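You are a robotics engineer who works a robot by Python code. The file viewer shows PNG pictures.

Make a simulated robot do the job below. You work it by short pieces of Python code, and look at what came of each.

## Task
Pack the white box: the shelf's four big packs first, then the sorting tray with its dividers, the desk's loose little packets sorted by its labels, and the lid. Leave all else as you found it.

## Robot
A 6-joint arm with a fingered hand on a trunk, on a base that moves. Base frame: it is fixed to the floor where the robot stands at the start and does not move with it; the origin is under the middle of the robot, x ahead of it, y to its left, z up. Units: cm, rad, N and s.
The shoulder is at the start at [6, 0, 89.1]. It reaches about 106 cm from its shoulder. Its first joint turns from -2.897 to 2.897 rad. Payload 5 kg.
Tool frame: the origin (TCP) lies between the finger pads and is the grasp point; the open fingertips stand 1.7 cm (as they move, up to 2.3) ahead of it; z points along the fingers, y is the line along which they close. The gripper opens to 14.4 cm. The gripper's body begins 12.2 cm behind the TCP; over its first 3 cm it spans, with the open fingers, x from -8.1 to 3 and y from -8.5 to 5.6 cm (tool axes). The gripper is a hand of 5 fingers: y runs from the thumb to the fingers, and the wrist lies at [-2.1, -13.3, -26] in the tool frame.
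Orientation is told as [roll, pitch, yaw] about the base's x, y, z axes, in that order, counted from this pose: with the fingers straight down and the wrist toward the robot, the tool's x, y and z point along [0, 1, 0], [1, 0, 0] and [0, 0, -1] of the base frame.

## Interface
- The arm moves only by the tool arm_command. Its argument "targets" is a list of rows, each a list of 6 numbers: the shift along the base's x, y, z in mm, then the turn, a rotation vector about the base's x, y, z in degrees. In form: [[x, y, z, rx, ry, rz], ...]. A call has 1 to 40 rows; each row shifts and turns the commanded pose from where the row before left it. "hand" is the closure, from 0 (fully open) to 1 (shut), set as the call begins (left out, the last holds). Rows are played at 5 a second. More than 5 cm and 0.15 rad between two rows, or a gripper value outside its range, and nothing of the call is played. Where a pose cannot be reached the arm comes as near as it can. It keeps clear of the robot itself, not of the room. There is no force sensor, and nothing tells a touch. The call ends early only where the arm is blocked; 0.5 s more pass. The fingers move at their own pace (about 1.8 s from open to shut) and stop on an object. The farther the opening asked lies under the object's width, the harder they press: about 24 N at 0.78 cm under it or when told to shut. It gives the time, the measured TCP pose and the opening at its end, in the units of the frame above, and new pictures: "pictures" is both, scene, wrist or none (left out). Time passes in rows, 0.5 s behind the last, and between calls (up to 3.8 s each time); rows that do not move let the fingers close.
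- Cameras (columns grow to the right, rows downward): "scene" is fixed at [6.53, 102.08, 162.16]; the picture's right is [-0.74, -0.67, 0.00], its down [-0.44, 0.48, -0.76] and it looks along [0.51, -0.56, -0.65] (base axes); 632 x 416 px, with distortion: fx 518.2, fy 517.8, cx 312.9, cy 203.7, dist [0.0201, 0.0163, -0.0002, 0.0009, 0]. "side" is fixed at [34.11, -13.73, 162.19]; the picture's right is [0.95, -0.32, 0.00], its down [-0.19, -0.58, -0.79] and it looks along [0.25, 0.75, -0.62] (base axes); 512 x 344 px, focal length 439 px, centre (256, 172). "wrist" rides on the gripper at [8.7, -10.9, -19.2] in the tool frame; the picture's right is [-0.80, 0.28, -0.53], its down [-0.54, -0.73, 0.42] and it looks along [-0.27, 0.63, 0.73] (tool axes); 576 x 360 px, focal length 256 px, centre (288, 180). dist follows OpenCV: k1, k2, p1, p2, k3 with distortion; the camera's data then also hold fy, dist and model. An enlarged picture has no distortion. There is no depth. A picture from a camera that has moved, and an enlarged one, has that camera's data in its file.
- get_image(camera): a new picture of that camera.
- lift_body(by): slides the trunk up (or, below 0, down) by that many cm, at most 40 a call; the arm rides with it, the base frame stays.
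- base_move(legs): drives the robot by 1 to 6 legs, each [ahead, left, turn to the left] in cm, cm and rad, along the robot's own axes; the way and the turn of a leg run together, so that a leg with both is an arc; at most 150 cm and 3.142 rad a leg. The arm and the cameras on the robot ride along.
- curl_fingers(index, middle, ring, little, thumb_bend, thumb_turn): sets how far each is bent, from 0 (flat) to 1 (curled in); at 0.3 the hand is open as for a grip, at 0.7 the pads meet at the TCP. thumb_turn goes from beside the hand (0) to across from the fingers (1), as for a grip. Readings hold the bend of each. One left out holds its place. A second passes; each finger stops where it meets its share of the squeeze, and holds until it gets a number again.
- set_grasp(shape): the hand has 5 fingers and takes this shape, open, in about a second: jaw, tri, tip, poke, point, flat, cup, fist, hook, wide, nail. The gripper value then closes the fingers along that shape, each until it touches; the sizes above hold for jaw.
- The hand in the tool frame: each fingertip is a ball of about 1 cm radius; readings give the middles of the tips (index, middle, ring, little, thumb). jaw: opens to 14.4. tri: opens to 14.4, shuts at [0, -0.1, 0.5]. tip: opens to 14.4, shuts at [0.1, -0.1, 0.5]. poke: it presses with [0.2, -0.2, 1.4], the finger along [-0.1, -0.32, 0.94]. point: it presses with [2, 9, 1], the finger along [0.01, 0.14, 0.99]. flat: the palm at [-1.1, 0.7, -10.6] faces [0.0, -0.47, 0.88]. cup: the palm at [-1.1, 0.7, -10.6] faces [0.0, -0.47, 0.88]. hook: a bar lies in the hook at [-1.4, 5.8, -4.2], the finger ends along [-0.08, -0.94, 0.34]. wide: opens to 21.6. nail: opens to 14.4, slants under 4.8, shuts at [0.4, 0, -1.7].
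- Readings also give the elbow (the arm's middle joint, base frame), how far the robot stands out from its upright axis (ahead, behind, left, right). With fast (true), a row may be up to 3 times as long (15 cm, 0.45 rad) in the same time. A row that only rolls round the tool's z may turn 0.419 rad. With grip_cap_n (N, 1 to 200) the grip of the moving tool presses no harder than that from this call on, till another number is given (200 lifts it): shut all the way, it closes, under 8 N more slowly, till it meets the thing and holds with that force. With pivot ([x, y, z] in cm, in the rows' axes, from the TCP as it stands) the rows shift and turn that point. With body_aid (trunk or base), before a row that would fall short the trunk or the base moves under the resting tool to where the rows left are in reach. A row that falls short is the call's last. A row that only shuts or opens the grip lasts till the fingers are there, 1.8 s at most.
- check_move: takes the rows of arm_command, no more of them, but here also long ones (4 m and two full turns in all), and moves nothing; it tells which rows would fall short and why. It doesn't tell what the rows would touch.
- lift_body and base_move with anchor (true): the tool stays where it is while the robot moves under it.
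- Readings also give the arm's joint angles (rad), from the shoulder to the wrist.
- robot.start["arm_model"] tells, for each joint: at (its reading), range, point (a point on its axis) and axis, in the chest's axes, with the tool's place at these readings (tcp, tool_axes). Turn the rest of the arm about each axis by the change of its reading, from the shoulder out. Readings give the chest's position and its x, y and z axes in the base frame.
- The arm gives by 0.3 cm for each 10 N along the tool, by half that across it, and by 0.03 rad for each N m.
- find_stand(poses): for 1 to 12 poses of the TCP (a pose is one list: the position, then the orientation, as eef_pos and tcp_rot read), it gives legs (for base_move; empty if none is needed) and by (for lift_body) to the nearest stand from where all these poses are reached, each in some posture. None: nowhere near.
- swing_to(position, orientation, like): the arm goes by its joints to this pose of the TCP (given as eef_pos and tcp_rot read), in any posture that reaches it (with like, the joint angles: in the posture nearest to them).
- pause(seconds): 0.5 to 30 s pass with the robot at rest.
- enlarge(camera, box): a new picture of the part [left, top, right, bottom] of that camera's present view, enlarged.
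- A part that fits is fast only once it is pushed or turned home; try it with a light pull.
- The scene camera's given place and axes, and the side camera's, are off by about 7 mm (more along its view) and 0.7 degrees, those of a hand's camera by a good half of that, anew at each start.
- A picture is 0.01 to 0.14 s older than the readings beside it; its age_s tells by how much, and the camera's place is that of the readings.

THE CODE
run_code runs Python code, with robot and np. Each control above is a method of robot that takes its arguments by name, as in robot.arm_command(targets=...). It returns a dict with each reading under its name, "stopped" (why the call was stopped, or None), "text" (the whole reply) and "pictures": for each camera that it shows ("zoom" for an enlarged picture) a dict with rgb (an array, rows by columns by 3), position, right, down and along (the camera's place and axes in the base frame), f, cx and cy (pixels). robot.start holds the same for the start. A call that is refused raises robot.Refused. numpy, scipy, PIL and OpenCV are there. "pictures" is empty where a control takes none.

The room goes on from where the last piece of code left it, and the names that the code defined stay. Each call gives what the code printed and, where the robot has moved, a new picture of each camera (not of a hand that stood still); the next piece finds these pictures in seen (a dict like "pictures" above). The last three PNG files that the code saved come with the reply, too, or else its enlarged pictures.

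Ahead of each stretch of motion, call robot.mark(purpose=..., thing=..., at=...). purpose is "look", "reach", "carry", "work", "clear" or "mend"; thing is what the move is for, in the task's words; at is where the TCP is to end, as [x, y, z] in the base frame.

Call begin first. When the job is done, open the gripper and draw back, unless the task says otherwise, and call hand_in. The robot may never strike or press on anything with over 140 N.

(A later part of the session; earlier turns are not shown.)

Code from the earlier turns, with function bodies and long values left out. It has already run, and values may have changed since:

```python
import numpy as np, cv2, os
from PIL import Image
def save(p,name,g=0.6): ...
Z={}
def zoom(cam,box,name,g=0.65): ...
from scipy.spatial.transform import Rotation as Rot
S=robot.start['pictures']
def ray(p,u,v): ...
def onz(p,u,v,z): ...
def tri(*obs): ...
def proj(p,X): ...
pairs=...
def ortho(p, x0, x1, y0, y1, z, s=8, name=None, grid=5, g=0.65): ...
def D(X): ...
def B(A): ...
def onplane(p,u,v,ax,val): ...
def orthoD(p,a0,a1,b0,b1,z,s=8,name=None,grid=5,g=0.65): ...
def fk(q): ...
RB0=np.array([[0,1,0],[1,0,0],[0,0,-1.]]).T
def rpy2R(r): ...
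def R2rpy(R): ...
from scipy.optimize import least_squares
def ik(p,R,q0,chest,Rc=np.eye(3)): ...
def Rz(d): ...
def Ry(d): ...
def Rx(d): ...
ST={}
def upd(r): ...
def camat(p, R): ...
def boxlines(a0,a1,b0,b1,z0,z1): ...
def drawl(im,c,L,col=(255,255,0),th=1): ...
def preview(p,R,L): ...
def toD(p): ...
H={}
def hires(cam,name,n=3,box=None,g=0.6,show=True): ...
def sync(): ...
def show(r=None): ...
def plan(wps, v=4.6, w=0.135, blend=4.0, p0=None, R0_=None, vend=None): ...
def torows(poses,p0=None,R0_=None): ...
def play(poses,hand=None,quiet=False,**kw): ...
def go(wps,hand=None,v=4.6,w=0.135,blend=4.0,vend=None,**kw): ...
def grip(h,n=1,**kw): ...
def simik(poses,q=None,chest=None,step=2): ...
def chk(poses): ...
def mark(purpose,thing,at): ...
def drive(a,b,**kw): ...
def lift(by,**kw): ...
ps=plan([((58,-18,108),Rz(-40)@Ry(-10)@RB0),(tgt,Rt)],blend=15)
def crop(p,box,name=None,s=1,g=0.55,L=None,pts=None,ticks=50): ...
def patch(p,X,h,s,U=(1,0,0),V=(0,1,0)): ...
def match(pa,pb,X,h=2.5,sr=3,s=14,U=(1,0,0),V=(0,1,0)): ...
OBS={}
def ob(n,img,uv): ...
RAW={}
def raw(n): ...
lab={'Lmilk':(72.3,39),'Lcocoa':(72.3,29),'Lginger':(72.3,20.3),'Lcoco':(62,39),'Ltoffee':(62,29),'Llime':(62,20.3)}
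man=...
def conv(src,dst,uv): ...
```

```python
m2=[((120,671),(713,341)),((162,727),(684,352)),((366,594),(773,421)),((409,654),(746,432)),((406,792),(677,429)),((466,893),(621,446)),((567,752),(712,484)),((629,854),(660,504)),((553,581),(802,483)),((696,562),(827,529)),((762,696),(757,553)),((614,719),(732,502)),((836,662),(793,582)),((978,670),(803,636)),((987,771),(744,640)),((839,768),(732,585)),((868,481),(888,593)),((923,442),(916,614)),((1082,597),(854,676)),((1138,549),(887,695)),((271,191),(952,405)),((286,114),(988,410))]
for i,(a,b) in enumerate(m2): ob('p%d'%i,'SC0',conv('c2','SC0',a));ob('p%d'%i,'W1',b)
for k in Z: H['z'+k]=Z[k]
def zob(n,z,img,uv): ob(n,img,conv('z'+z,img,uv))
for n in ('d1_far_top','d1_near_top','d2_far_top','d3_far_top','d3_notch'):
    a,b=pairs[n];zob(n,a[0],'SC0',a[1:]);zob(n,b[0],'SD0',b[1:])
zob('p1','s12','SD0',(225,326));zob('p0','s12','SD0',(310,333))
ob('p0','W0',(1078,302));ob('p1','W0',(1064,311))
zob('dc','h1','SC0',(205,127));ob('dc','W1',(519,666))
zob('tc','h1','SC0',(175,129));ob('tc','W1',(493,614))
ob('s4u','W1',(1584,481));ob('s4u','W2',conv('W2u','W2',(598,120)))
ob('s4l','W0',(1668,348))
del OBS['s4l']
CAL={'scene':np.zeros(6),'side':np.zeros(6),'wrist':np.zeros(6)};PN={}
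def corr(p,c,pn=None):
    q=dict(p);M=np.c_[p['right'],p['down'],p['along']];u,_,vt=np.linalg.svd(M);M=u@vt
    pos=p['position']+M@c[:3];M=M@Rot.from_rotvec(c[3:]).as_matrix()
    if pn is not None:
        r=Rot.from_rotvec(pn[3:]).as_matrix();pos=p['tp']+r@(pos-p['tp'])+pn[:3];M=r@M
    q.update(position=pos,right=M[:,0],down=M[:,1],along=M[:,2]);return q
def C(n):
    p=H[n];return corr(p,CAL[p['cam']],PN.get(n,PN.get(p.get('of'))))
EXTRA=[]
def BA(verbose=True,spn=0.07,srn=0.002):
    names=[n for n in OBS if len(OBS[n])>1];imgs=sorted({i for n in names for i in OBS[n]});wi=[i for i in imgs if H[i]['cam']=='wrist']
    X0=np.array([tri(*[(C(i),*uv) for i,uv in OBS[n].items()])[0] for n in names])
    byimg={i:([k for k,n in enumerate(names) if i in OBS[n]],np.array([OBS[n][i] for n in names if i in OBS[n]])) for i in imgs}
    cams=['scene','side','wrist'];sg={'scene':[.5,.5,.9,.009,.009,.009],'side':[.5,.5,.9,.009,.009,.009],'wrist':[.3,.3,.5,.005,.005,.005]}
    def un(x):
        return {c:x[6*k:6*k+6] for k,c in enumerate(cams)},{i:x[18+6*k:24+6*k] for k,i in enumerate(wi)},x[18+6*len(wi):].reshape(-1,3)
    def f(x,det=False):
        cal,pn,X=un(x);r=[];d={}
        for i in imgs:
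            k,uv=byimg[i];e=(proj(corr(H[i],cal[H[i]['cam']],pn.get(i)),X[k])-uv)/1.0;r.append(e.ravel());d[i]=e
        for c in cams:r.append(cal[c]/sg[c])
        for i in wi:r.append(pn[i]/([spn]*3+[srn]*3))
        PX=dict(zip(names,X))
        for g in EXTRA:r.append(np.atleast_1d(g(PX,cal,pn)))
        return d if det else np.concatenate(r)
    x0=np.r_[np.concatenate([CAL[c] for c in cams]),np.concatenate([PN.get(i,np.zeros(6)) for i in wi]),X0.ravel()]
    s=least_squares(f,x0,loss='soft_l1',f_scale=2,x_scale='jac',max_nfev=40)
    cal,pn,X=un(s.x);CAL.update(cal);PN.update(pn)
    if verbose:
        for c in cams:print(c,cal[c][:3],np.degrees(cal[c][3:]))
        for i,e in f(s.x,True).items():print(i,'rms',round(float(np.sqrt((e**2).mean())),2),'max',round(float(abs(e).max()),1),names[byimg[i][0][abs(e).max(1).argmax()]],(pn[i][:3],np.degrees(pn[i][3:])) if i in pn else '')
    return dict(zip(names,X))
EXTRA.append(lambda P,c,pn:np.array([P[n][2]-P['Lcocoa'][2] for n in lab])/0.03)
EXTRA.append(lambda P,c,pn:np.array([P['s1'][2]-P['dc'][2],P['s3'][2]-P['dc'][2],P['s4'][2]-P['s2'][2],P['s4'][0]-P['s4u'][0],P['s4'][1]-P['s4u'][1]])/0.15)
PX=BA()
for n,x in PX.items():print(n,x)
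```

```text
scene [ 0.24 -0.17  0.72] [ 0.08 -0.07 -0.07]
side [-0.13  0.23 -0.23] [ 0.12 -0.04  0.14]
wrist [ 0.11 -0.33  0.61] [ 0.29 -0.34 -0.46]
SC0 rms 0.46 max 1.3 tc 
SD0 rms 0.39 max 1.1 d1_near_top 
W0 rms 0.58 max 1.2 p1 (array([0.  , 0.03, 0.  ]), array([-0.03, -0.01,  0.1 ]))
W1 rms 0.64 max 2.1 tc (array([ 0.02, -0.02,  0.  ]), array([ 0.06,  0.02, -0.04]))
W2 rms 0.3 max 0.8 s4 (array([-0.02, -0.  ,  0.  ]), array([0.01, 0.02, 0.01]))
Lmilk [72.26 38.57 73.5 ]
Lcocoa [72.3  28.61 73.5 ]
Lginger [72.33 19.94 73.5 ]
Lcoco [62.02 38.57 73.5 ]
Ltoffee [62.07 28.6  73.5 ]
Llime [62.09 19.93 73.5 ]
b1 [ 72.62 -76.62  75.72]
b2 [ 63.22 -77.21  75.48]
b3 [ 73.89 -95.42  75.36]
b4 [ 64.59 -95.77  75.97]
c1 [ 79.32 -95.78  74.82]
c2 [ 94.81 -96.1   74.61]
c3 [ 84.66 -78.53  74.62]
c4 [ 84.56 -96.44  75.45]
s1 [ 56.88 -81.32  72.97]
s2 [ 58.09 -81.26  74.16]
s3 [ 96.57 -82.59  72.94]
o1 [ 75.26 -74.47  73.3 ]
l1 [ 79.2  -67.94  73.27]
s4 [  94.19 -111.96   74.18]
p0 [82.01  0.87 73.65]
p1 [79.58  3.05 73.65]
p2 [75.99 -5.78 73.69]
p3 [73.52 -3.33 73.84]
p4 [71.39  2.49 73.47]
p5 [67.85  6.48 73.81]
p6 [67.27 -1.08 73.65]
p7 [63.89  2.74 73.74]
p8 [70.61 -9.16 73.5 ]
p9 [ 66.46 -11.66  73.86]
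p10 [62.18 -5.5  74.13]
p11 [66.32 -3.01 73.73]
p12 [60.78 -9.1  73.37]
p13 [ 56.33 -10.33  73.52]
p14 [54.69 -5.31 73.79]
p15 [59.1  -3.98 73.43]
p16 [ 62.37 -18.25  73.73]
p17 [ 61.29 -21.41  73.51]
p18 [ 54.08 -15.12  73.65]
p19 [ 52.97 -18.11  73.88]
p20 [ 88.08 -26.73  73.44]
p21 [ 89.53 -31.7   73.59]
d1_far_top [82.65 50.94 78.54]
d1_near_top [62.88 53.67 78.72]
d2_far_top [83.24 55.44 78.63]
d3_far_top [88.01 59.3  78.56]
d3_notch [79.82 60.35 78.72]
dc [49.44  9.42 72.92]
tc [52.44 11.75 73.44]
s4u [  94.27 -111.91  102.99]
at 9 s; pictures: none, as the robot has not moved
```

```python
H['W2u']['of']='W2';H['W2l']['of']='W2'
def depth(pa,pb,uv,z0,z1,h=1.0,s=12,dz=0.05,slopes=((0,0),)):
    best=(-2,None)
    for z in np.arange(z0,z1,dz):
        X=onz(pa,*uv,z)
        for sa,sb in slopes:
            a=patch(pa,X,h,s,(1,0,sa),(0,1,sb));b=patch(pb,X,h,s,(1,0,sa),(0,1,sb))
            if a is None or b is None: continue
            f=lambda x:cv2.GaussianBlur(np.sqrt(x.astype(np.float32)).mean(2),(0,0),1.5).ravel()
            c=np.corrcoef(f(a),f(b))[0,1]
            if c>best[0]:best=(round(c,2),X)
    return best
sl=[(i,j) for i in(-.2,0,.2) for j in(-.3,0,.3)]
for uv in [(445,435),(500,390),(560,335),(610,290),(660,255),(460,292),(330,280),(200,270),(335,190),(490,190),(580,195),(800,670),(850,590),(890,530),(915,485)]:
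    print(uv,depth(C('W2l'),C('SC0'),uv,74,79,h=1.2,dz=0.1,slopes=sl))
u=C('W2u')
for n,uv in dict(fl=(84,100),fl2=(92,128),fr=(475,457),fr2=(548,486),br=(771,395),bl=(437,111),stripe=(365,352),edge=(597,467)).items():print(n,onz(u,*uv,103.5),onz(u,*uv,103.0))
for n,uv in dict(t1=(792,434),t2=(935,421),t3=(1110,724),sh1=(790,462),sh3=(1100,742),mid=(950,640)).items():print(n,onz(u,*uv,103.0),onz(u,*uv,104),onz(u,*uv,105))
print(onz(C('W2'),943,677,103),onz(C('W2'),1195,285,130.6),onz(C('W2'),1340,285,130.6))
l=C('W2l')
for uv in [(108,245),(112,283),(440,518),(505,520),(752,290),(456,69)]:print(onz(l,*uv,74.65))
def orthoC(n,*a,**k): return ortho(C(n),*a,**k)
a=orthoC('W2',50,105,-115,-60,104,s=12,g=.5);b=orthoC('W2',50,105,-115,-60,75,s=12,g=.5)
Image.fromarray(np.hstack([a,b])).save('o.png')
```

```text
(445, 435) (np.float64(0.91), array([ 82.75, -81.02,  74.8 ]))
(500, 390) (np.float64(0.92), array([ 82.69, -83.49,  75.2 ]))
(560, 335) (np.float64(0.84), array([ 82.73, -86.44,  75.9 ]))
(610, 290) (np.float64(0.92), array([ 82.85, -89.53,  76.1 ]))
(660, 255) (np.float64(0.83), array([ 82.72, -92.71,  76.1 ]))
(460, 292) (np.float64(0.88), array([ 86.25, -85.32,  75.9 ]))
(330, 280) (np.float64(0.81), array([ 89.46, -83.08,  75.2 ]))
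(200, 270) (np.float64(0.79), array([ 92.27, -80.73,  74.8 ]))
(335, 190) (np.float64(0.87), array([ 92.23, -86.23,  75.4 ]))
(490, 190) (np.float64(0.74), array([ 88.73, -89.61,  76.5 ]))
(580, 195) (np.float64(0.82), array([ 86.77, -92.98,  75.9 ]))
(800, 670) (np.float64(0.87), array([ 68.34, -79.98,  76.7 ]))
(850, 590) (np.float64(0.87), array([ 68.56, -83.21,  77.5 ]))
(890, 530) (np.float64(0.94), array([ 68.62, -86.72,  77.4 ]))
(915, 485) (np.float64(0.93), array([ 68.85, -89.27,  77.5 ]))
fl [ 94.84 -79.11 103.5 ] [ 95.48 -80.15 103.  ]
fl2 [ 93.77 -78.13 103.5 ] [ 94.38 -79.14 103.  ]
fr [ 81.18 -76.84 103.5 ] [ 81.44 -77.82 103.  ]
fr2 [ 79.56 -78.09 103.5 ] [ 79.78 -79.11 103.  ]
br [ 78.55 -95.21 103.5 ] [ 78.74 -96.69 103.  ]
bl [ 94.29 -96.54 103.5 ] [ 94.91 -98.05 103.  ]
stripe [ 85.1  -77.67 103.5 ] [ 85.47 -78.67 103.  ]
edge [ 79.37 -80.91 103.5 ] [ 79.58 -82.   103.  ]
t1 [ 77.06 -94.74 103.  ] [ 76.76 -91.88 104.  ] [ 76.46 -89.03 105.  ]
t2 [  73.73 -108.23  103.  ] [  73.61 -104.65  104.  ] [  73.49 -101.08  105.  ]
t3 [ 61.72 -91.84 103.  ] [ 62.24 -89.14 104.  ] [ 62.76 -86.44 105.  ]
sh1 [ 76.29 -92.3  103.  ] [ 76.03 -89.57 104.  ] [ 75.77 -86.85 105.  ]
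sh3 [ 61.94 -89.83 103.  ] [ 62.45 -87.24 104.  ] [ 62.96 -84.64 105.  ]
mid [ 68.25 -88.55 103.  ] [ 68.42 -86.03 104.  ] [ 68.59 -83.5  105.  ]
[ 58.37 -80.97 103.  ] [  57.43 -108.87  130.6 ] [ 58.68 -79.7  130.6 ]
[ 94.61 -79.62  74.65]
[ 93.37 -78.59  74.65]
[ 80.73 -78.49  74.65]
[ 79.24 -79.82  74.65]
[ 79.36 -95.98  74.65]
[ 94.8  -96.06  74.65]
at 9 s; pictures: o.png
```

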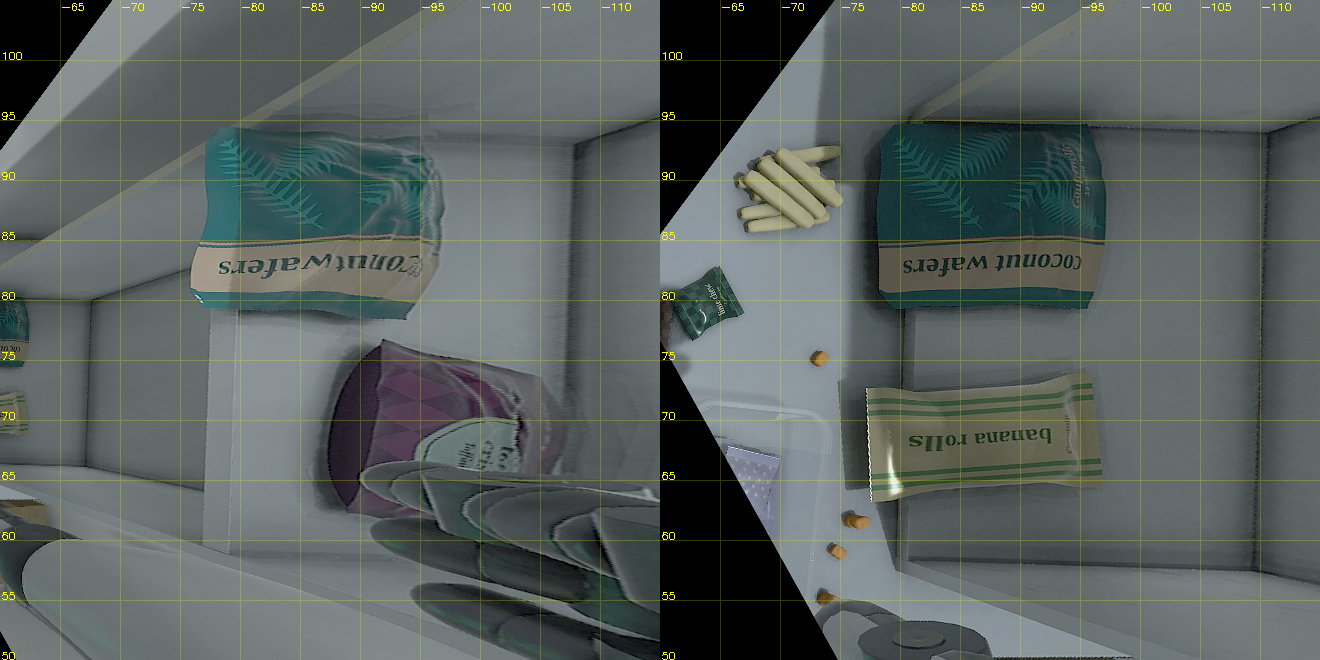

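```python
def toolview(p,tp,tR,xv,y0=-32,y1=16,z0=-34,z1=6,s=16,g=.6):
    ys=np.arange(y0,y1,1/s);zs=np.arange(z0,z1,1/s);Y,Zz=np.meshgrid(ys,zs)
    P=tp+np.c_[np.full(Y.size,xv),Y.ravel(),Zz.ravel()]@tR.T
    uv=proj(p,P).reshape(Y.shape+(2,)).astype(np.float32)
    im=cv2.remap(p['rgb'],uv[...,0],uv[...,1],cv2.INTER_CUBIC);im=(255*(im/255.)**g).astype(np.uint8)
    ov=im.copy()
    for y in range(y0,y1,2):cv2.line(ov,(int((y-y0)*s),0),(int((y-y0)*s),im.shape[0]),(255,255,0),1)
    for z in range(z0,z1,2):cv2.line(ov,(0,int((z-z0)*s)),(im.shape[1],int((z-z0)*s)),(255,255,0),1)
    im=cv2.addWeighted(im,.82,ov,.18,0)
    for y in range(y0,y1,2):cv2.putText(im,str(y),(int((y-y0)*s),10),0,.35,(255,255,0),1)
    for z in range(z0,z1,2):cv2.putText(im,str(z),(0,int((z-z0)*s)),0,.35,(255,255,0),1)
    return im
p=C('SC0');im=toolview(p,H['W0']['tp'],H['W0']['tR'],0.9,y0=-16,y1=14,z0=-28,z1=4,s=24)
Image.fromarray(im).save('o.png')
print(H['W0']['tR'].T@(p['position']-H['W0']['tp']))
```

```text
[ 57.4   -5.43 -70.75]
at 9 s; pictures: o.png
```

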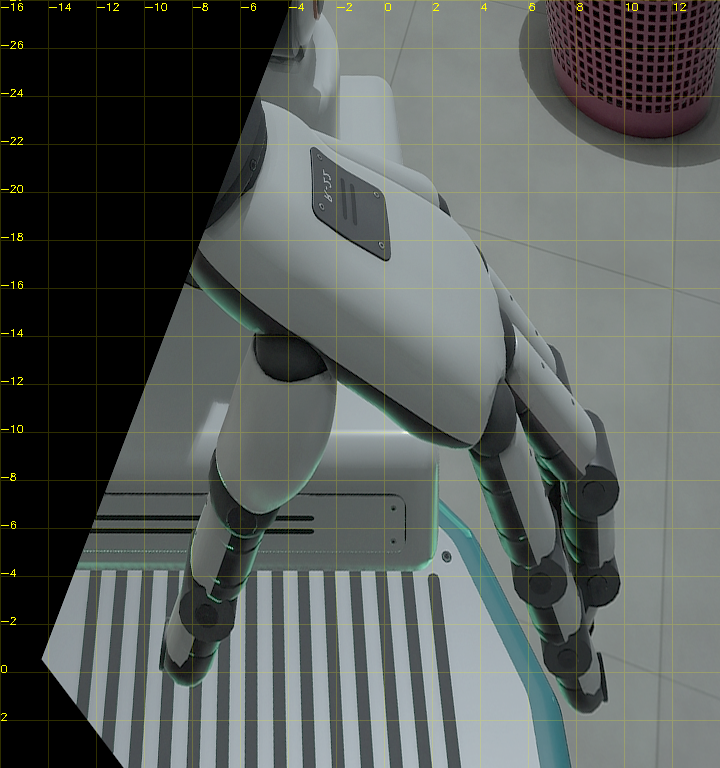

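```python
def shape(s):
    r=upd(robot.set_grasp(shape=s));print(ST['fingertips'].tolist(),ST['opening']);return r
def front(th,yaw=-91): return Rz(yaw)@Ry(-(90-th))@RB0
Rg=front(10)
mark('reach','big pack: coconut wafers, upper shelf',(86.8,-80.5,103.7))
shape('tri')
ps=plan([((80,-65,107),Rz(-88)@Ry(-62)@RB0),((86.8,-73.5,104.2),Rg)],blend=8)
simik(ps);chk(ps)
play(ps,hand=0.6);print(ST['fingertips'])
hires('wrist','W3',n=3,g=.5);
```

```text
[[1.26, 8.15, 0.56], [-1.29, 8.28, 0.65], [-3.47, -1.15, -7.16], [-5.16, -1.26, -7.88], [0.06, -8.37, 0.31]] 14.22
ik err 0.0 maxstep [0.07 0.29 0.   0.25 0.3  0.23 0.11] 
 end [-0.18  1.04  0.    1.2  -2.8   2.2   1.44] min [-0.34 -0.02  0.    1.2  -2.8   1.51  1.44] max [-0.18  1.04  0.    2.01 -1.71  2.2   1.6 ]
every row is in reach
fingertips at the last pose, as now bent (base frame): [[107.9, -42.8, 112.3], [105.5, -43.7, 112.3], [100.6, -35.5, 104.6], [98.8, -35.3, 104.5], [105.8, -40.3, 96.1]]
t 13.2 p [ 86.86 -73.43 104.27] err [0.06 0.07 0.07] rerr [ 0.13  0.08 -0.07] open 5.73 q [-0.18  1.03  0.    1.2  -2.8   2.2   1.44] chest [ 13.28 -34.03 102.96] stopped None
[[ 1.35  3.83  0.65]
 [-1.3   3.9   0.58]
 [-3.49 -0.95 -7.91]
 [-5.12 -1.22 -8.81]
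 [ 0.08 -3.98  0.36]]
at 13 s; pictures: scene, wrist, side, W3.png
```

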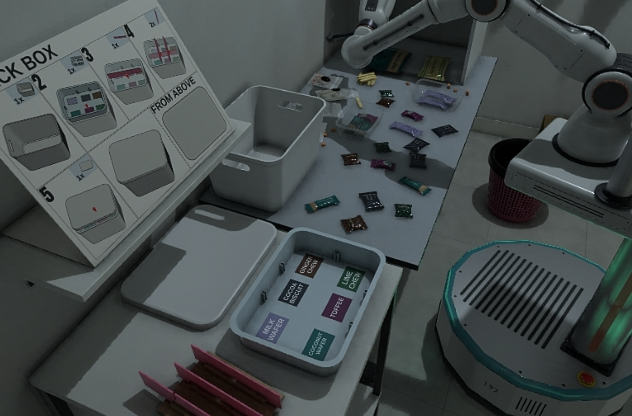

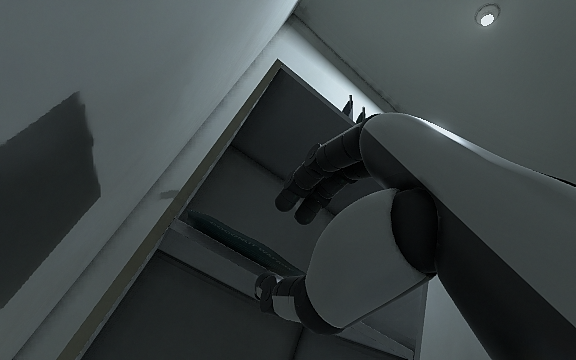

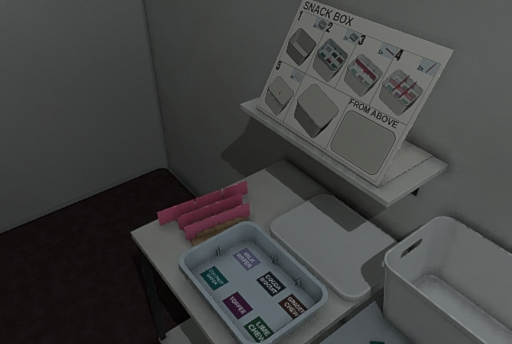

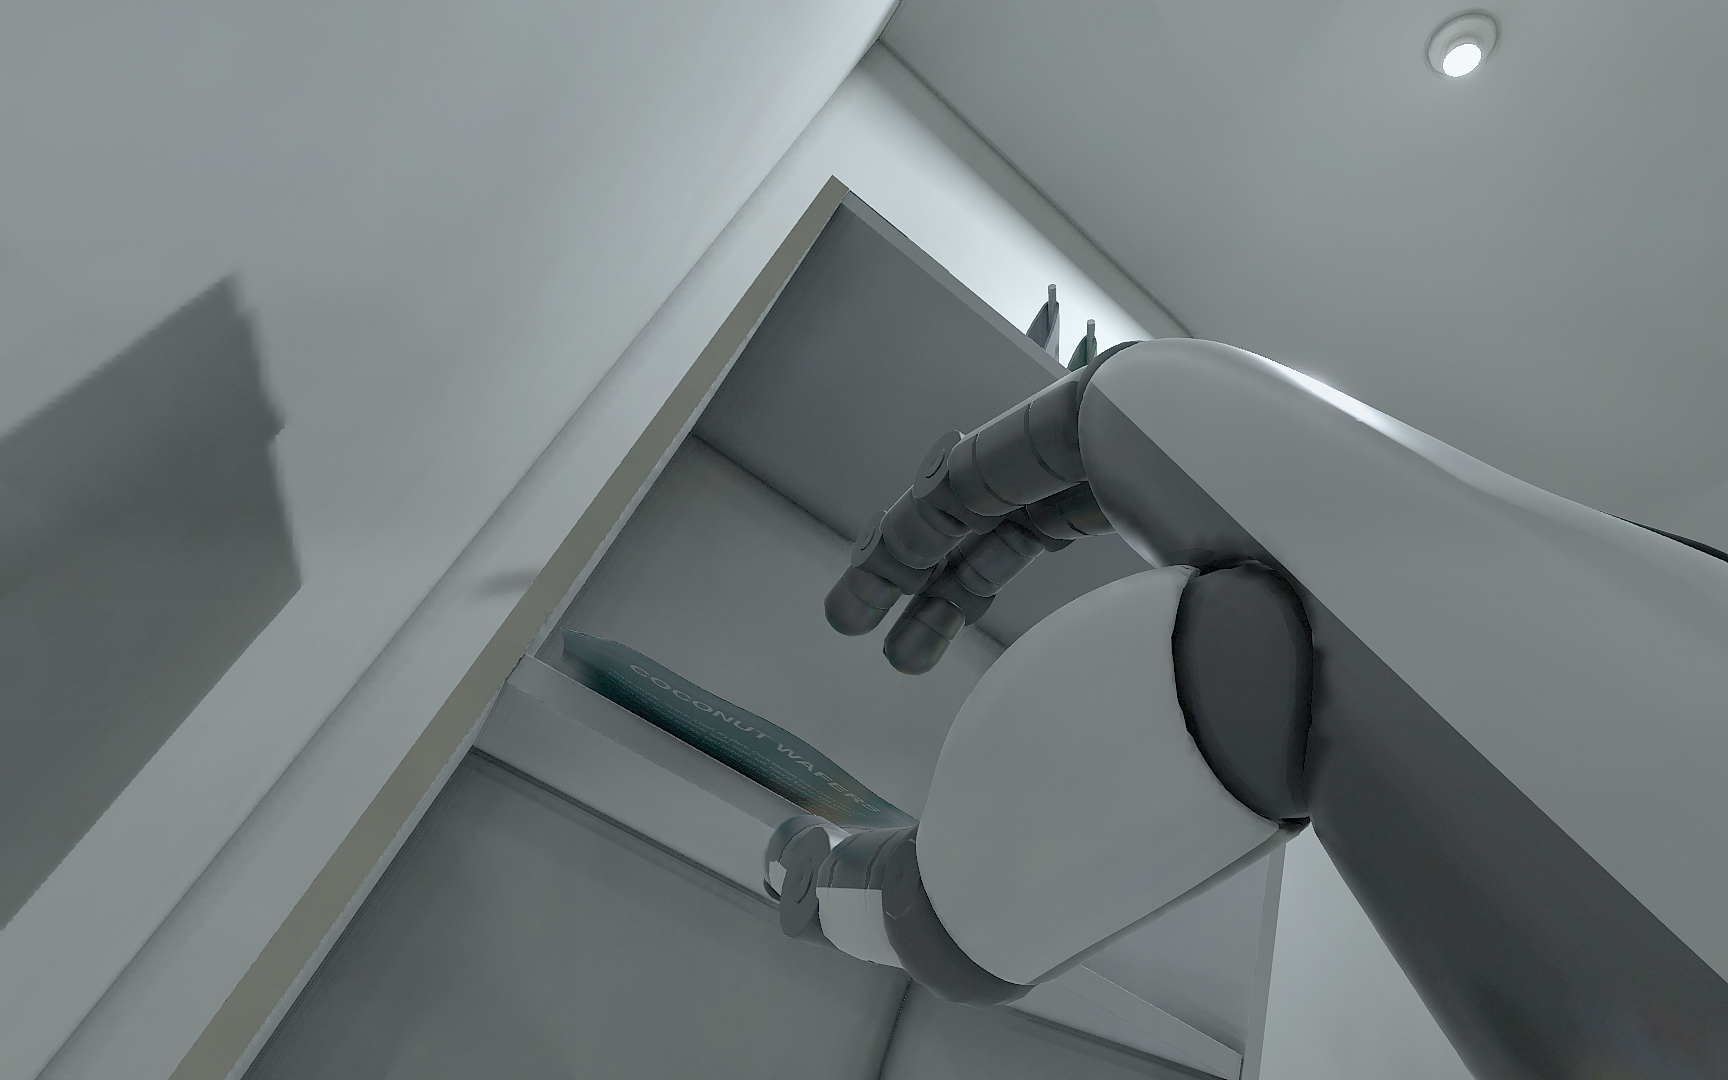

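```python
def tips(): return ST['p']+ST['fingertips']@ST['R'].T
w=C('W3');print(proj(w,tips()),proj(H['W3'],tips()))
print(tri((w,563,630),(C('W2u'),84,100)),tri((w,600,634),(C('W2u'),92,128)))
print(tri((w,693,433),(C('W2'),842,-20)))
def onp(p,uv,ax,val):
    o,d=ray(p,*uv);return o+d*(val-o[ax])/d[ax]
for uv in[(527,655),(507,683),(800,806),(845,190)]:print(onp(w,uv,1,-82.5))
print('elbow',D(ST['elbow']))
crop(w,(480,520,1000,920),'o',s=2,g=.45,pts=np.r_[tips(),[[95.3,-82.5,103],[95.3,-82.5,101.8],[86.8,-82.25,103],[86.8,-78,103.6]]])
hires('scene','SC3',n=3,box=(300,0,632,140));
```

```text
[[ 849.83  602.85]
 [ 914.96  642.55]
 [1161.47  745.5 ]
 [1247.48  783.6 ]
 [ 803.55  854.26]] [[ 849.34  587.68]
 [ 913.1   626.17]
 [1151.81  717.12]
 [1234.29  752.38]
 [ 807.31  828.93]]
(array([ 94.94, -79.17, 103.52]), [0.08, 0.08]) (array([ 93.9 , -78.08, 103.65]), [0.2, 0.2])
(array([  94.1 , -111.33,  130.57]), [0.24, 0.24])
[ 95.42 -82.5  102.99]
[ 95.43 -82.5  101.86]
[ 83.64 -82.5  103.15]
[ 95.73 -82.5  131.77]
elbow [ 50.7  -40.53 118.02]
at 13 s; pictures: o.png, SC3.png
```

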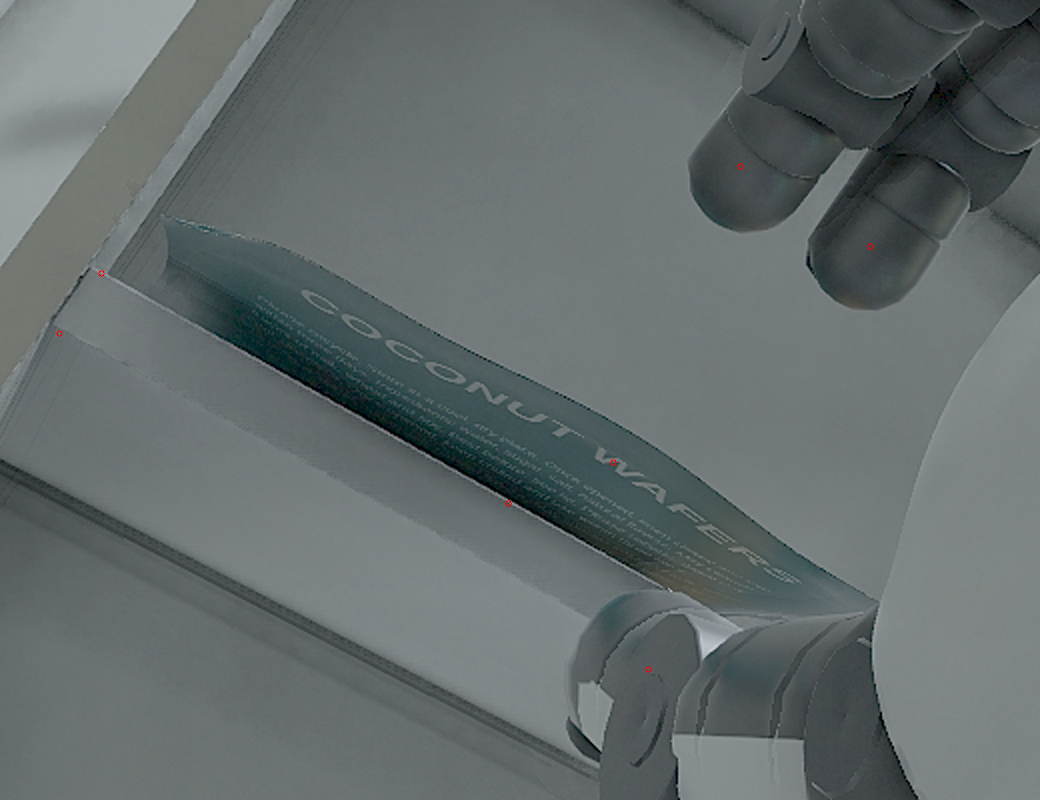

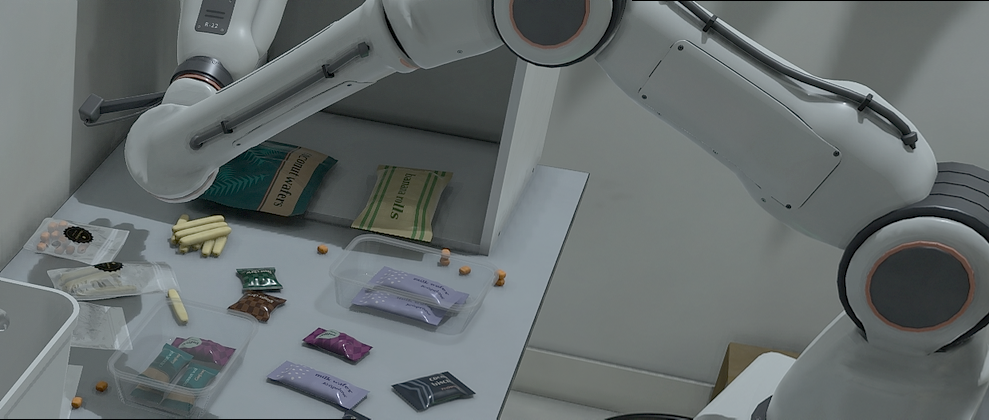

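```python
go([((86.8,-80.3,103.8),Rg)],v=3)
grip(1.0);print(ST['fingertips'])
hires('wrist','W4',n=3,box=(150,130,400,330),g=.45);
```

```text
t 14.7 p [ 86.95 -80.44 103.93] err [ 0.15 -0.14  0.13] rerr [ 0.13  0.11 -0.07] open 5.73 q [-0.08  1.07  0.    1.13 -2.77  2.06  1.53] chest [ 13.29 -34.05 102.97] stopped None
t 16.8 p [ 86.97 -80.49 103.94] err [ 0.17 -0.19  0.14] rerr [ 0.07  0.06 -0.13] open 0.02 q [-0.08  1.07  0.    1.12 -2.77  2.06  1.53] chest [ 13.29 -34.05 102.97] stopped None
[[ 1.32  0.54  0.6 ]
 [-1.13  0.81  0.63]
 [-3.49 -0.95 -7.91]
 [-5.12 -1.22 -8.81]
 [-0.01 -1.37  0.45]]
at 17 s; pictures: scene, wrist, side, W4.png
```

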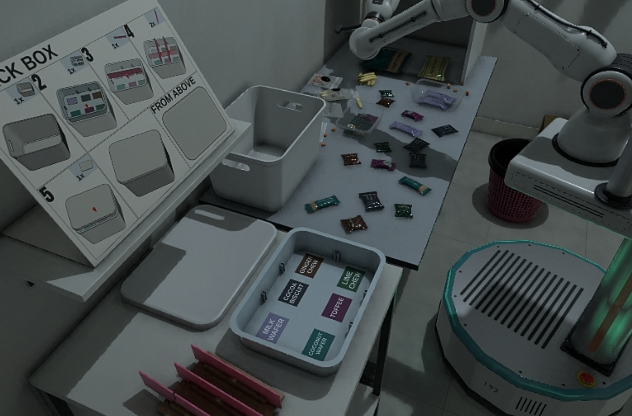

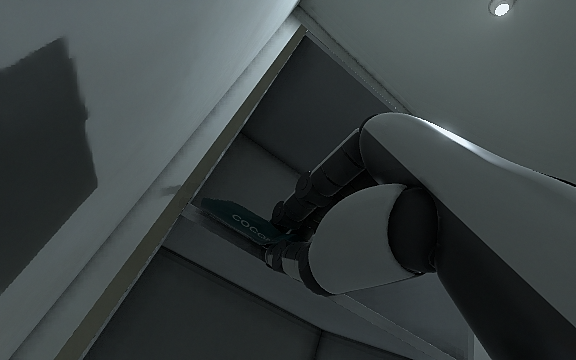

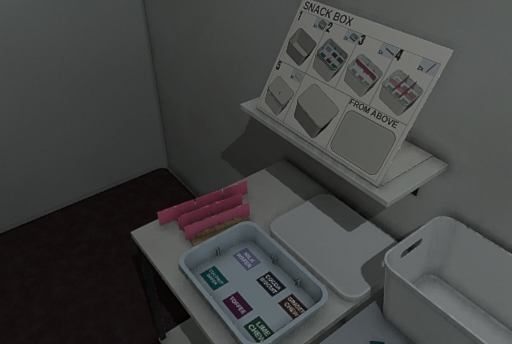

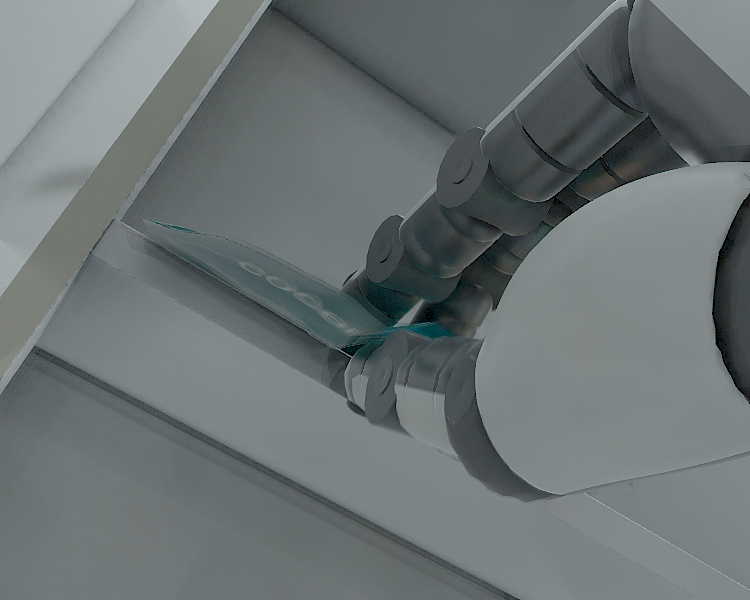

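```python
mark('carry','big pack: coconut wafers, upper shelf',(88,-48,112))
ps=plan([((86.4,-76,105.2),front(12)),((86,-63,107.5),front(28)),((88,-48,112),front(70,-80))],v=3.6,blend=5)
simik(ps);play(ps);print(ST['fingertips'])
hires('scene','SC4',n=3,box=(200,0,500,200));hires('wrist','W5',n=2);
```

```text
ik err 0.0 maxstep [0.11 0.11 0.   0.11 0.29 0.12 0.14] 
 end [-0.47  0.58  0.    1.05 -1.57  1.83  1.03] min [-0.47  0.58  0.    1.05 -2.77  1.82  1.03] max [-0.11  1.04  0.    1.3  -1.57  2.11  1.52]
t 20.9 p [ 88.09 -48.2  112.14] err [ 0.09 -0.2   0.14] rerr [-0.13  0.09  0.4 ] open 0.02 q [-0.46  0.58  0.    1.05 -1.56  1.81  1.02] chest [ 13.27 -33.98 102.96] stopped None
[[ 1.16 -0.16  0.37]
 [-1.26  1.41  0.92]
 [-3.59 -0.56 -9.27]
 [-5.23 -0.68 -9.97]
 [-0.93 -0.81  0.32]]
at 22 s; pictures: scene, wrist, side, SC4.png, W5.png
```

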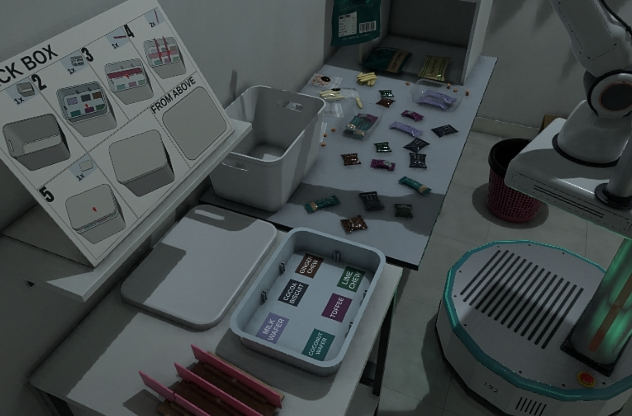

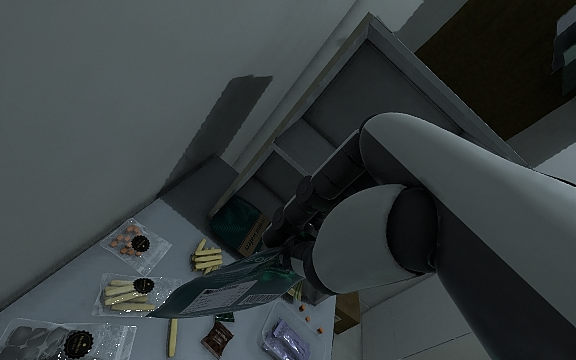

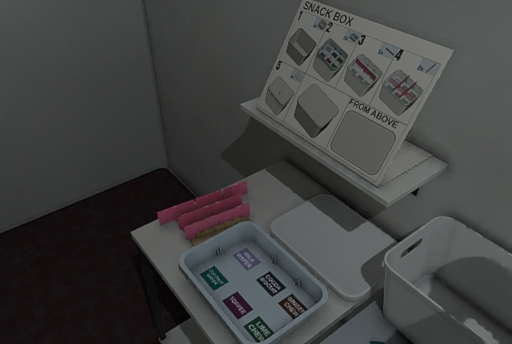

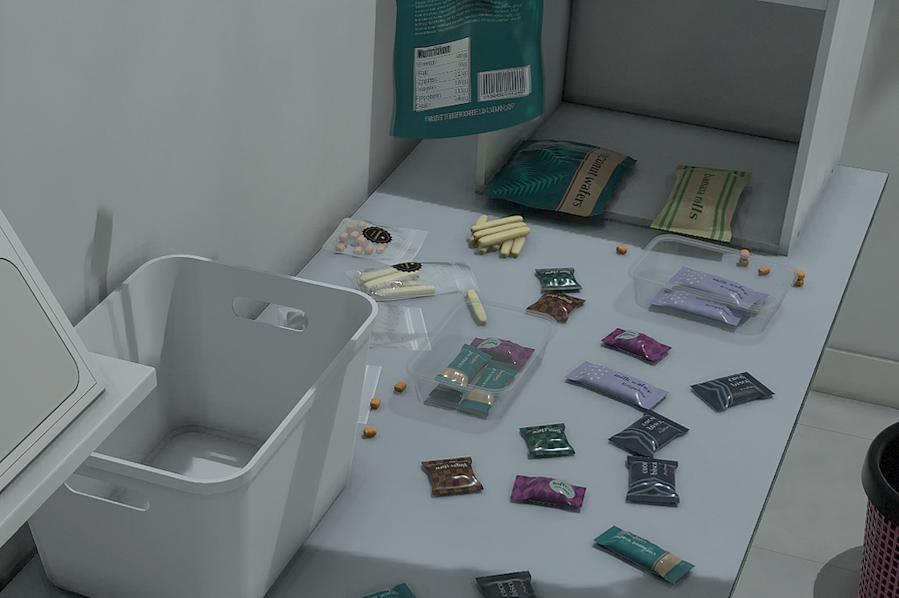

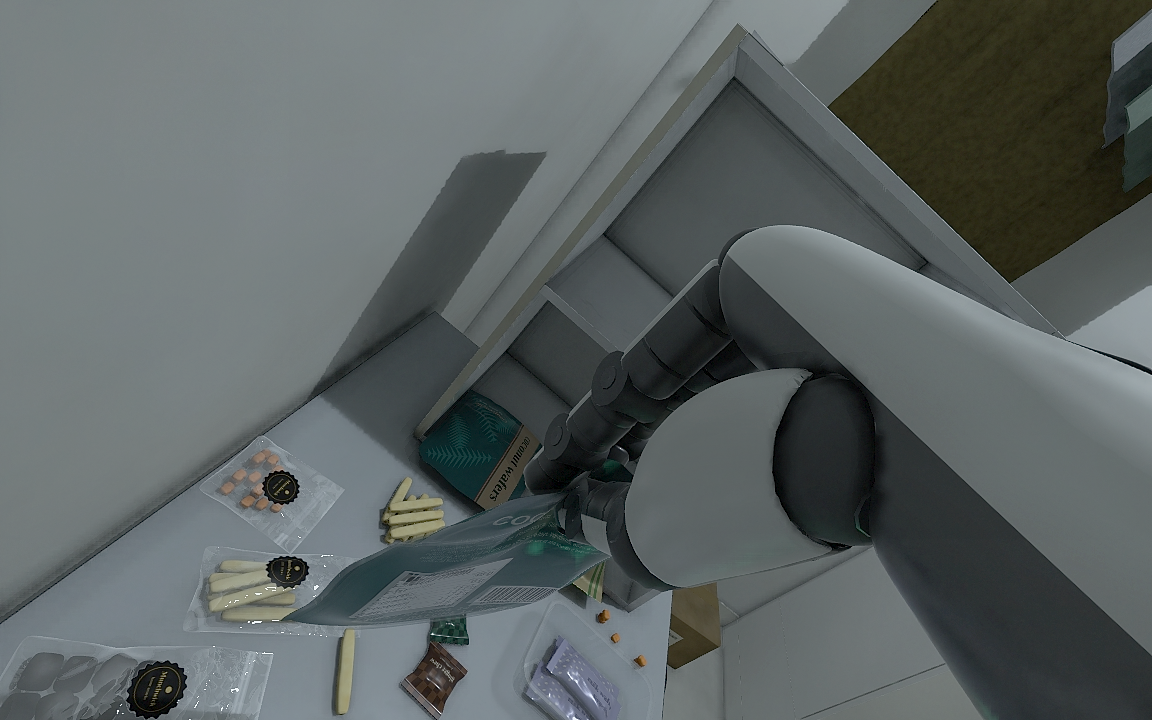

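```python
x,e=tri((C('SC4'),391,136),(C('W5'),286,619));print(x,e)
print(onz(C('SC4'),541,117,x[2]),onp(C('SC4'),(541,117),2,x[2]+1))
def rrect(ca,cb,yaw,ha,hb,r,n=8):
    pts=[]
    for k,(sa,sb) in enumerate([(1,1),(-1,1),(-1,-1),(1,-1)]):
        for t in np.linspace(0,np.pi/2,n)+k*np.pi/2: pts.append([sa*(ha-r)+r*np.cos(t),sb*(hb-r)+r*np.sin(t)])
    return np.array(pts)@Rz(yaw)[:2,:2].T+[ca,cb]
def sd_rrect(P,ca,cb,yaw,ha,hb,r):
    q=np.abs((np.array(P)[:,:2]-[ca,cb])@Rz(yaw)[:2,:2])-[ha-r,hb-r]
    return np.linalg.norm(np.maximum(q,0),axis=1)+np.minimum(q.max(1),0)-r
def loop(P2,z): 
    P=np.c_[P2,np.full(len(P2),z)];return [(P[i],P[(i+1)%len(P)]) for i in range(len(P))]
for z in(91.1,):
    ims=[orthoC(n,82,114,-30,14,z,s=14,grid=2) for n in('SC0','SD0','W1','W0')]
    Image.fromarray(np.vstack([np.hstack(ims[:2]),np.hstack(ims[2:])])).save('o.png')
```

```text
[ 93.63 -44.82  96.23] [0.07, 0.07]
[ 81.2  -55.25  96.23] [ 80.56 -52.98  97.23]
at 22 s; pictures: o.png
```

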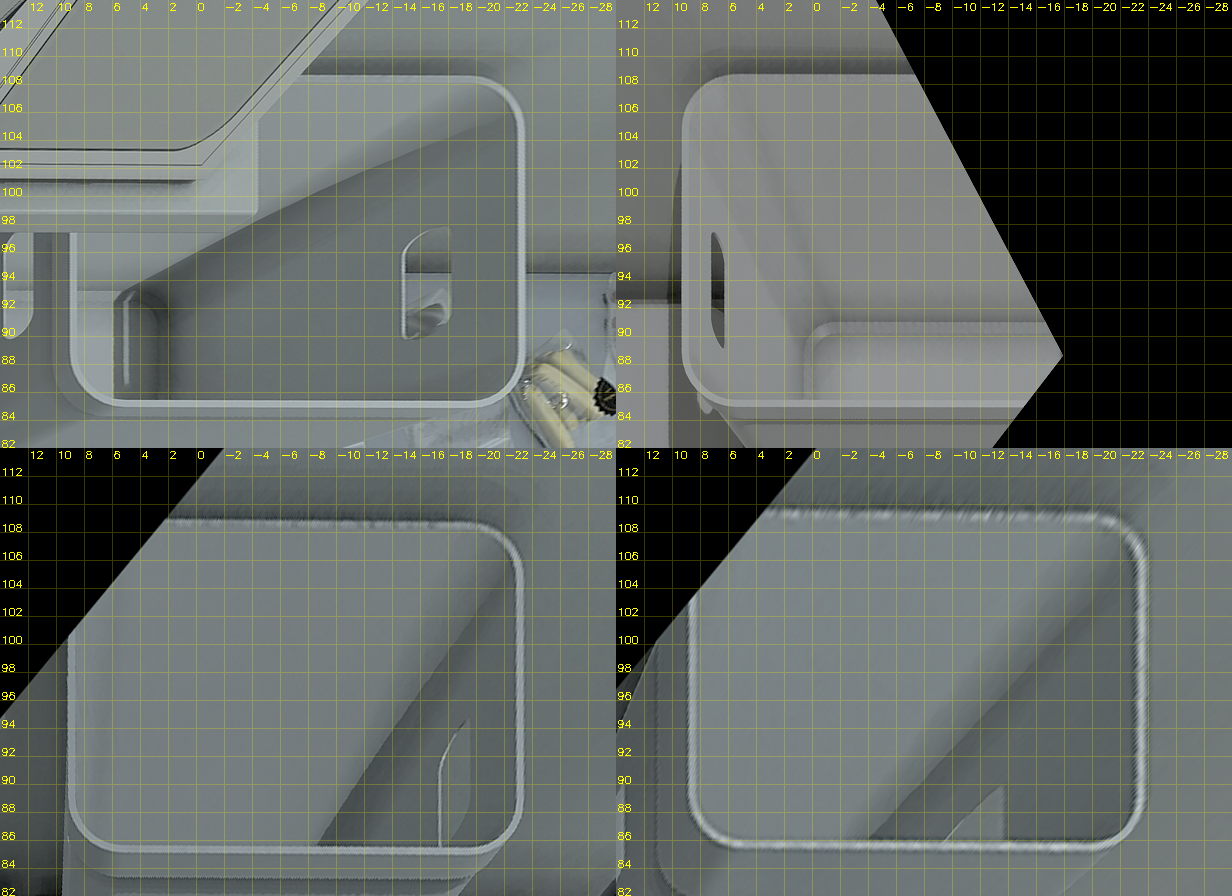

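```python
BOX=dict(a=96.7,b=-7.2,z=91.2)
hires('scene','SC5',n=3,box=(420,100,632,416))
print(ST['robot x, y, heading'],ST['trunk travel left (down, up)'])
print(D(onz(S['wrist'],255,239,0)),onz(C('W1'),500,783,1),onz(C('W1'),548,785,1))
```

```text
[ 23.37 -27.41   0.01] [-44.  15.]
[56.09 -1.59  0.  ] [56.86 -0.35  1.  ] [57.52 -6.87  1.  ]
at 26 s; pictures: SC5.png
```

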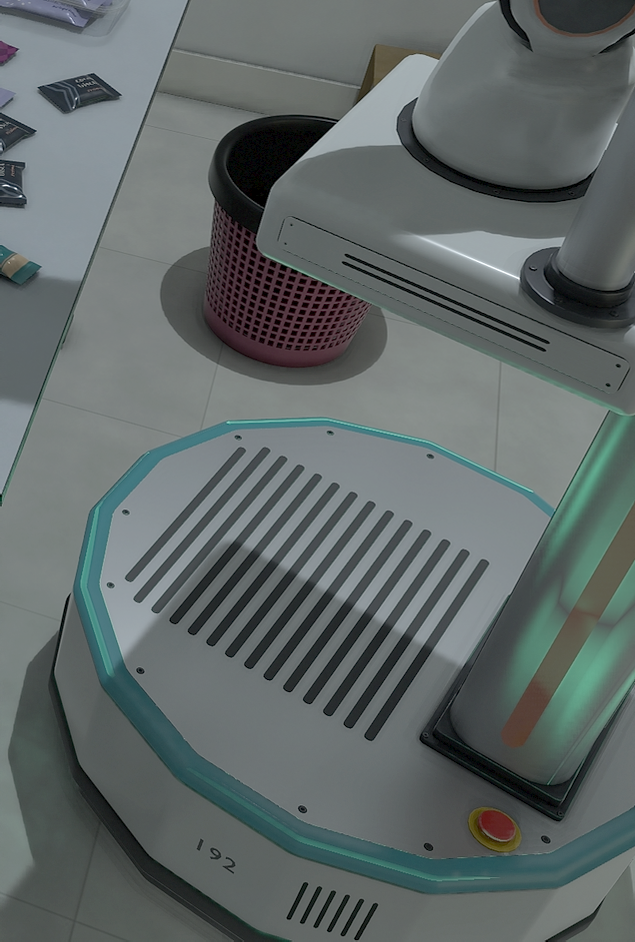

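```python
p=C('SC5');rc=np.r_[ST['robot x, y, heading'][:2],0]
for z in(78,80,82,84,86):
    print(z,B(onz(p,272,183,z))-rc,B(onz(p,412,54,z))-rc,B(onz(p,540,140,z))-rc)
for z in (20,25,30): print(z,B(onz(p,90,510,z))-rc,B(onz(p,440,895,z))-rc)
print(onz(C('W1'),376,798,0),onz(C('W1'),392,799,0))
```

```text
78 [21.32  7.68 78.  ] [ 21.06 -22.87  78.  ] [  5.7  -15.92  78.  ]
80 [20.42 10.57 80.  ] [ 20.16 -19.25  80.  ] [  5.17 -12.46  80.  ]
82 [19.51 13.46 82.  ] [ 19.26 -15.63  82.  ] [ 4.64 -9.01 82.  ]
84 [18.61 16.35 84.  ] [ 18.36 -12.01  84.  ] [ 4.1  -5.56 84.  ]
86 [17.7  19.25 86.  ] [17.47 -8.39 86.  ] [ 3.57 -2.1  86.  ]
20 [32.75  1.72 20.  ] [-18.87  22.33  20.  ]
25 [31.01  6.2  25.  ] [-18.79  26.08  25.  ]
30 [29.27 10.68 30.  ] [-18.71  29.84  30.  ]
[52.99 14.08  0.  ] [53.12 12.22  0.  ]
at 26 s; pictures: none, as the robot has not moved
```

```python
def seg(a,b,r0,r1,n=5): return [np.r_[np.array(a,float)+(np.array(b,float)-a)*t,r0+(r1-r0)*t] for t in np.linspace(0,1,n)]
MCP=np.array([[0.9,4.3,-10.3],[-1.5,4.5,-10.6],[-3.9,4.3,-10.4],[-6.3,3.2,-11.0]]);FL=[11.7,12.4,11.9,10.2]
def handsph(ft):
    S_=[];N=[]
    def add(n,l): S_.extend(l);N.extend([n]*len(l))
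    for i,n in enumerate(['index','middle','ring','little']):
        m,t=MCP[i],np.array(ft[i]);d=t-m;L=np.linalg.norm(d);u=d/L
        o=np.array([0,u[2],-u[1]]);o/=np.linalg.norm(o)
        l1=FL[i]*0.53;l2=FL[i]*0.47*(1 if L>9 else .8);x=min(l1,(L*L+l1*l1-l2*l2)/(2*L));h=np.sqrt(max(l1*l1-x*x,0))
        pip=m+u*x+o*h
        add(n,seg(m,pip,1.25,1.15)+seg(pip,t,1.15,1.0))
    t=np.array(ft[4]);b=np.array([0,-4,-12.5]);mid=b+(t-b)*.5+[0,-1.0*max(0,1+t[1]/8.3),0]
    add('thumb',seg(b,mid,2.3,1.5)+seg(mid,t,1.35,1.0))
    for x in(0.6,-2.2,-5.6): add('palm',seg((x,2.6,-11.7),(x*.8-.4,-5,-17),2.5,3.0))
    add('wrist',seg((-2.1,-6.5,-17.5),(-2.1,-13.3,-26),3.8,5.0))
    add('cam',seg((8.9,-11.3,-19.8),(0,-9,-20.3),1.9,1.0))
    return np.array(S_),np.array(N)
def sdbox(P,lo,hi):
    q=np.abs(P-(np.array(lo)+hi)/2)-(np.array(hi)-lo)/2
    return np.linalg.norm(np.maximum(q,0),axis=1)+np.minimum(q.max(1),0)
def shelfco(P): return (P-[58.1,-81.26,0])@Rz(-1.85)
def sd_shell(P,ca,cb,yaw,ha,hb,r,ztop,zbot,taper,th=0.5):
    zc=np.clip(P[:,2],zbot,ztop);d=sd_rrect(P,ca,cb,yaw,ha-th/2,hb-th/2,r)+(ztop-zc)*taper
    return np.hypot(np.maximum(np.abs(d)-th/2,0),P[:,2]-zc)
ENV={'desk':lambda P:sdbox(P,(49.2,-109,60),(110,9.5,72.93)),'table':lambda P:sdbox(P,(52.4,11.5,60),(110,68,73.3)),
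 'wall':lambda P:109.6-P[:,0],'ledge':lambda P:sdbox(P,(88.7,11.7,101.3),(110,63.5,103.3)),
 'sheet':lambda P:np.maximum(np.maximum((90.8-P[:,0])*.877+(P[:,2]-103.3)*.48,15.7-P[:,1]),np.maximum(103-P[:,2],P[:,2]-130)),
 'box':lambda P:sd_shell(P,BOX['a'],BOX['b'],0,11.9,16.3,4.2,91.2,73,0.075),
 'sh_near':lambda P:sdbox(shelfco(P),(-1.25,-30,73),(0,0,132)),'sh_far':lambda P:sdbox(shelfco(P),(37.2,-30,73),(38.5,0,132)),
 'sh_bot':lambda P:sdbox(shelfco(P),(0,-30,72),(37.2,0,74.17)),'sh_mid':lambda P:sdbox(shelfco(P),(0,-30,101.8),(37.2,0,103)),'sh_top':lambda P:sdbox(shelfco(P),(0,-30,130.6),(37.2,0,131.8)),
 'sh_back':lambda P:sdbox(shelfco(P),(0,-31,73),(37.2,-29.5,132)),
 'tub1':lambda P:sdbox(P,(54.5,-72.5,73),(71,-57,77.5)),'tub2':lambda P:sdbox(P,(75.5,-49,73),(86,-31,77.5)),'sticks':lambda P:sdbox(P,(85.3,-75,73),(93,-66,76))}
def clear(poses,ft=None,lim=3.0,skip=()):
    S_,N=handsph(ST['fingertips'] if ft is None else ft);res={}
    for k,(p,R) in enumerate(poses):
        P=p+S_[:,:3]@R.T
        for n,f in ENV.items():
            if n in skip:continue
            d=f(P)-S_[:,3];i=d.argmin()
            if d[i]<res.get(n,(lim,))[0]:res[n]=(round(float(d[i]),1),str(N[i]),k)
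    print('clear',res,'of',len(poses));return res
x,e=tri((C('SC0'),*conv('zbox1','SC0',(265,147))),(C('SD0'),*conv('zsheet','SD0',(309,372)))) if False else (0,0)
print('wall',onz(C('W5'),436,310,72.93),onz(C('W5'),0,622,72.93),'ledge',tri((C('SC0'),*conv('zbox1','SC0',(265,147))),(C('SD0'),*conv('zs9','SD0',(213,3)))))
mark('carry','big pack: coconut wafers, upper shelf',(93.5,-12.5,82))
drive(21,-27)
ps=plan([((99,-20,112),front(68,-35)),((102,-12.5,109),front(65,-22)),((102.5,-12.5,100),front(65,-22))],v=4,blend=5)
simik(ps);clear(ps);
ps2=plan([((103,-12.5,90),front(65,-22)),((98.5,-12.5,85.5),front(80,-22)),((93.8,-12.5,82),front(92,-22))],v=3,p0=ps[-1][0],R0_=ps[-1][1]);clear(ps2);
```

```text
wall [ 108.72 -109.88   72.93] [108.93 -45.1   72.93] ledge (array([ 88.67,  12.34, 103.15]), [0.01, 0.01])
t 27.6 p [ 95.84 -41.49 112.1 ] err [0. 0. 0.] rerr [0. 0. 0.] open 0.02 q [-0.46  0.58  0.    1.04 -1.57  1.82  1.02] chest [ 21.05 -27.15 103.02] stopped None
[ 20.72 -27.18   0.  ] 0.004
ik err 0.0 maxstep [0.08 0.09 0.   0.14 0.11 0.22 0.18] 
 end [-0.74  0.48  0.    1.54 -1.55  0.82  1.5 ] min [-0.74  0.35  0.    1.09 -1.55  0.82  1.04] max [-0.48  0.55  0.    1.54 -1.36  1.77  1.5 ]
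clear {} of 13
clear {'box': (2.3, 'palm', 9)} of 10
at 28 s; pictures: scene, wrist, side
```

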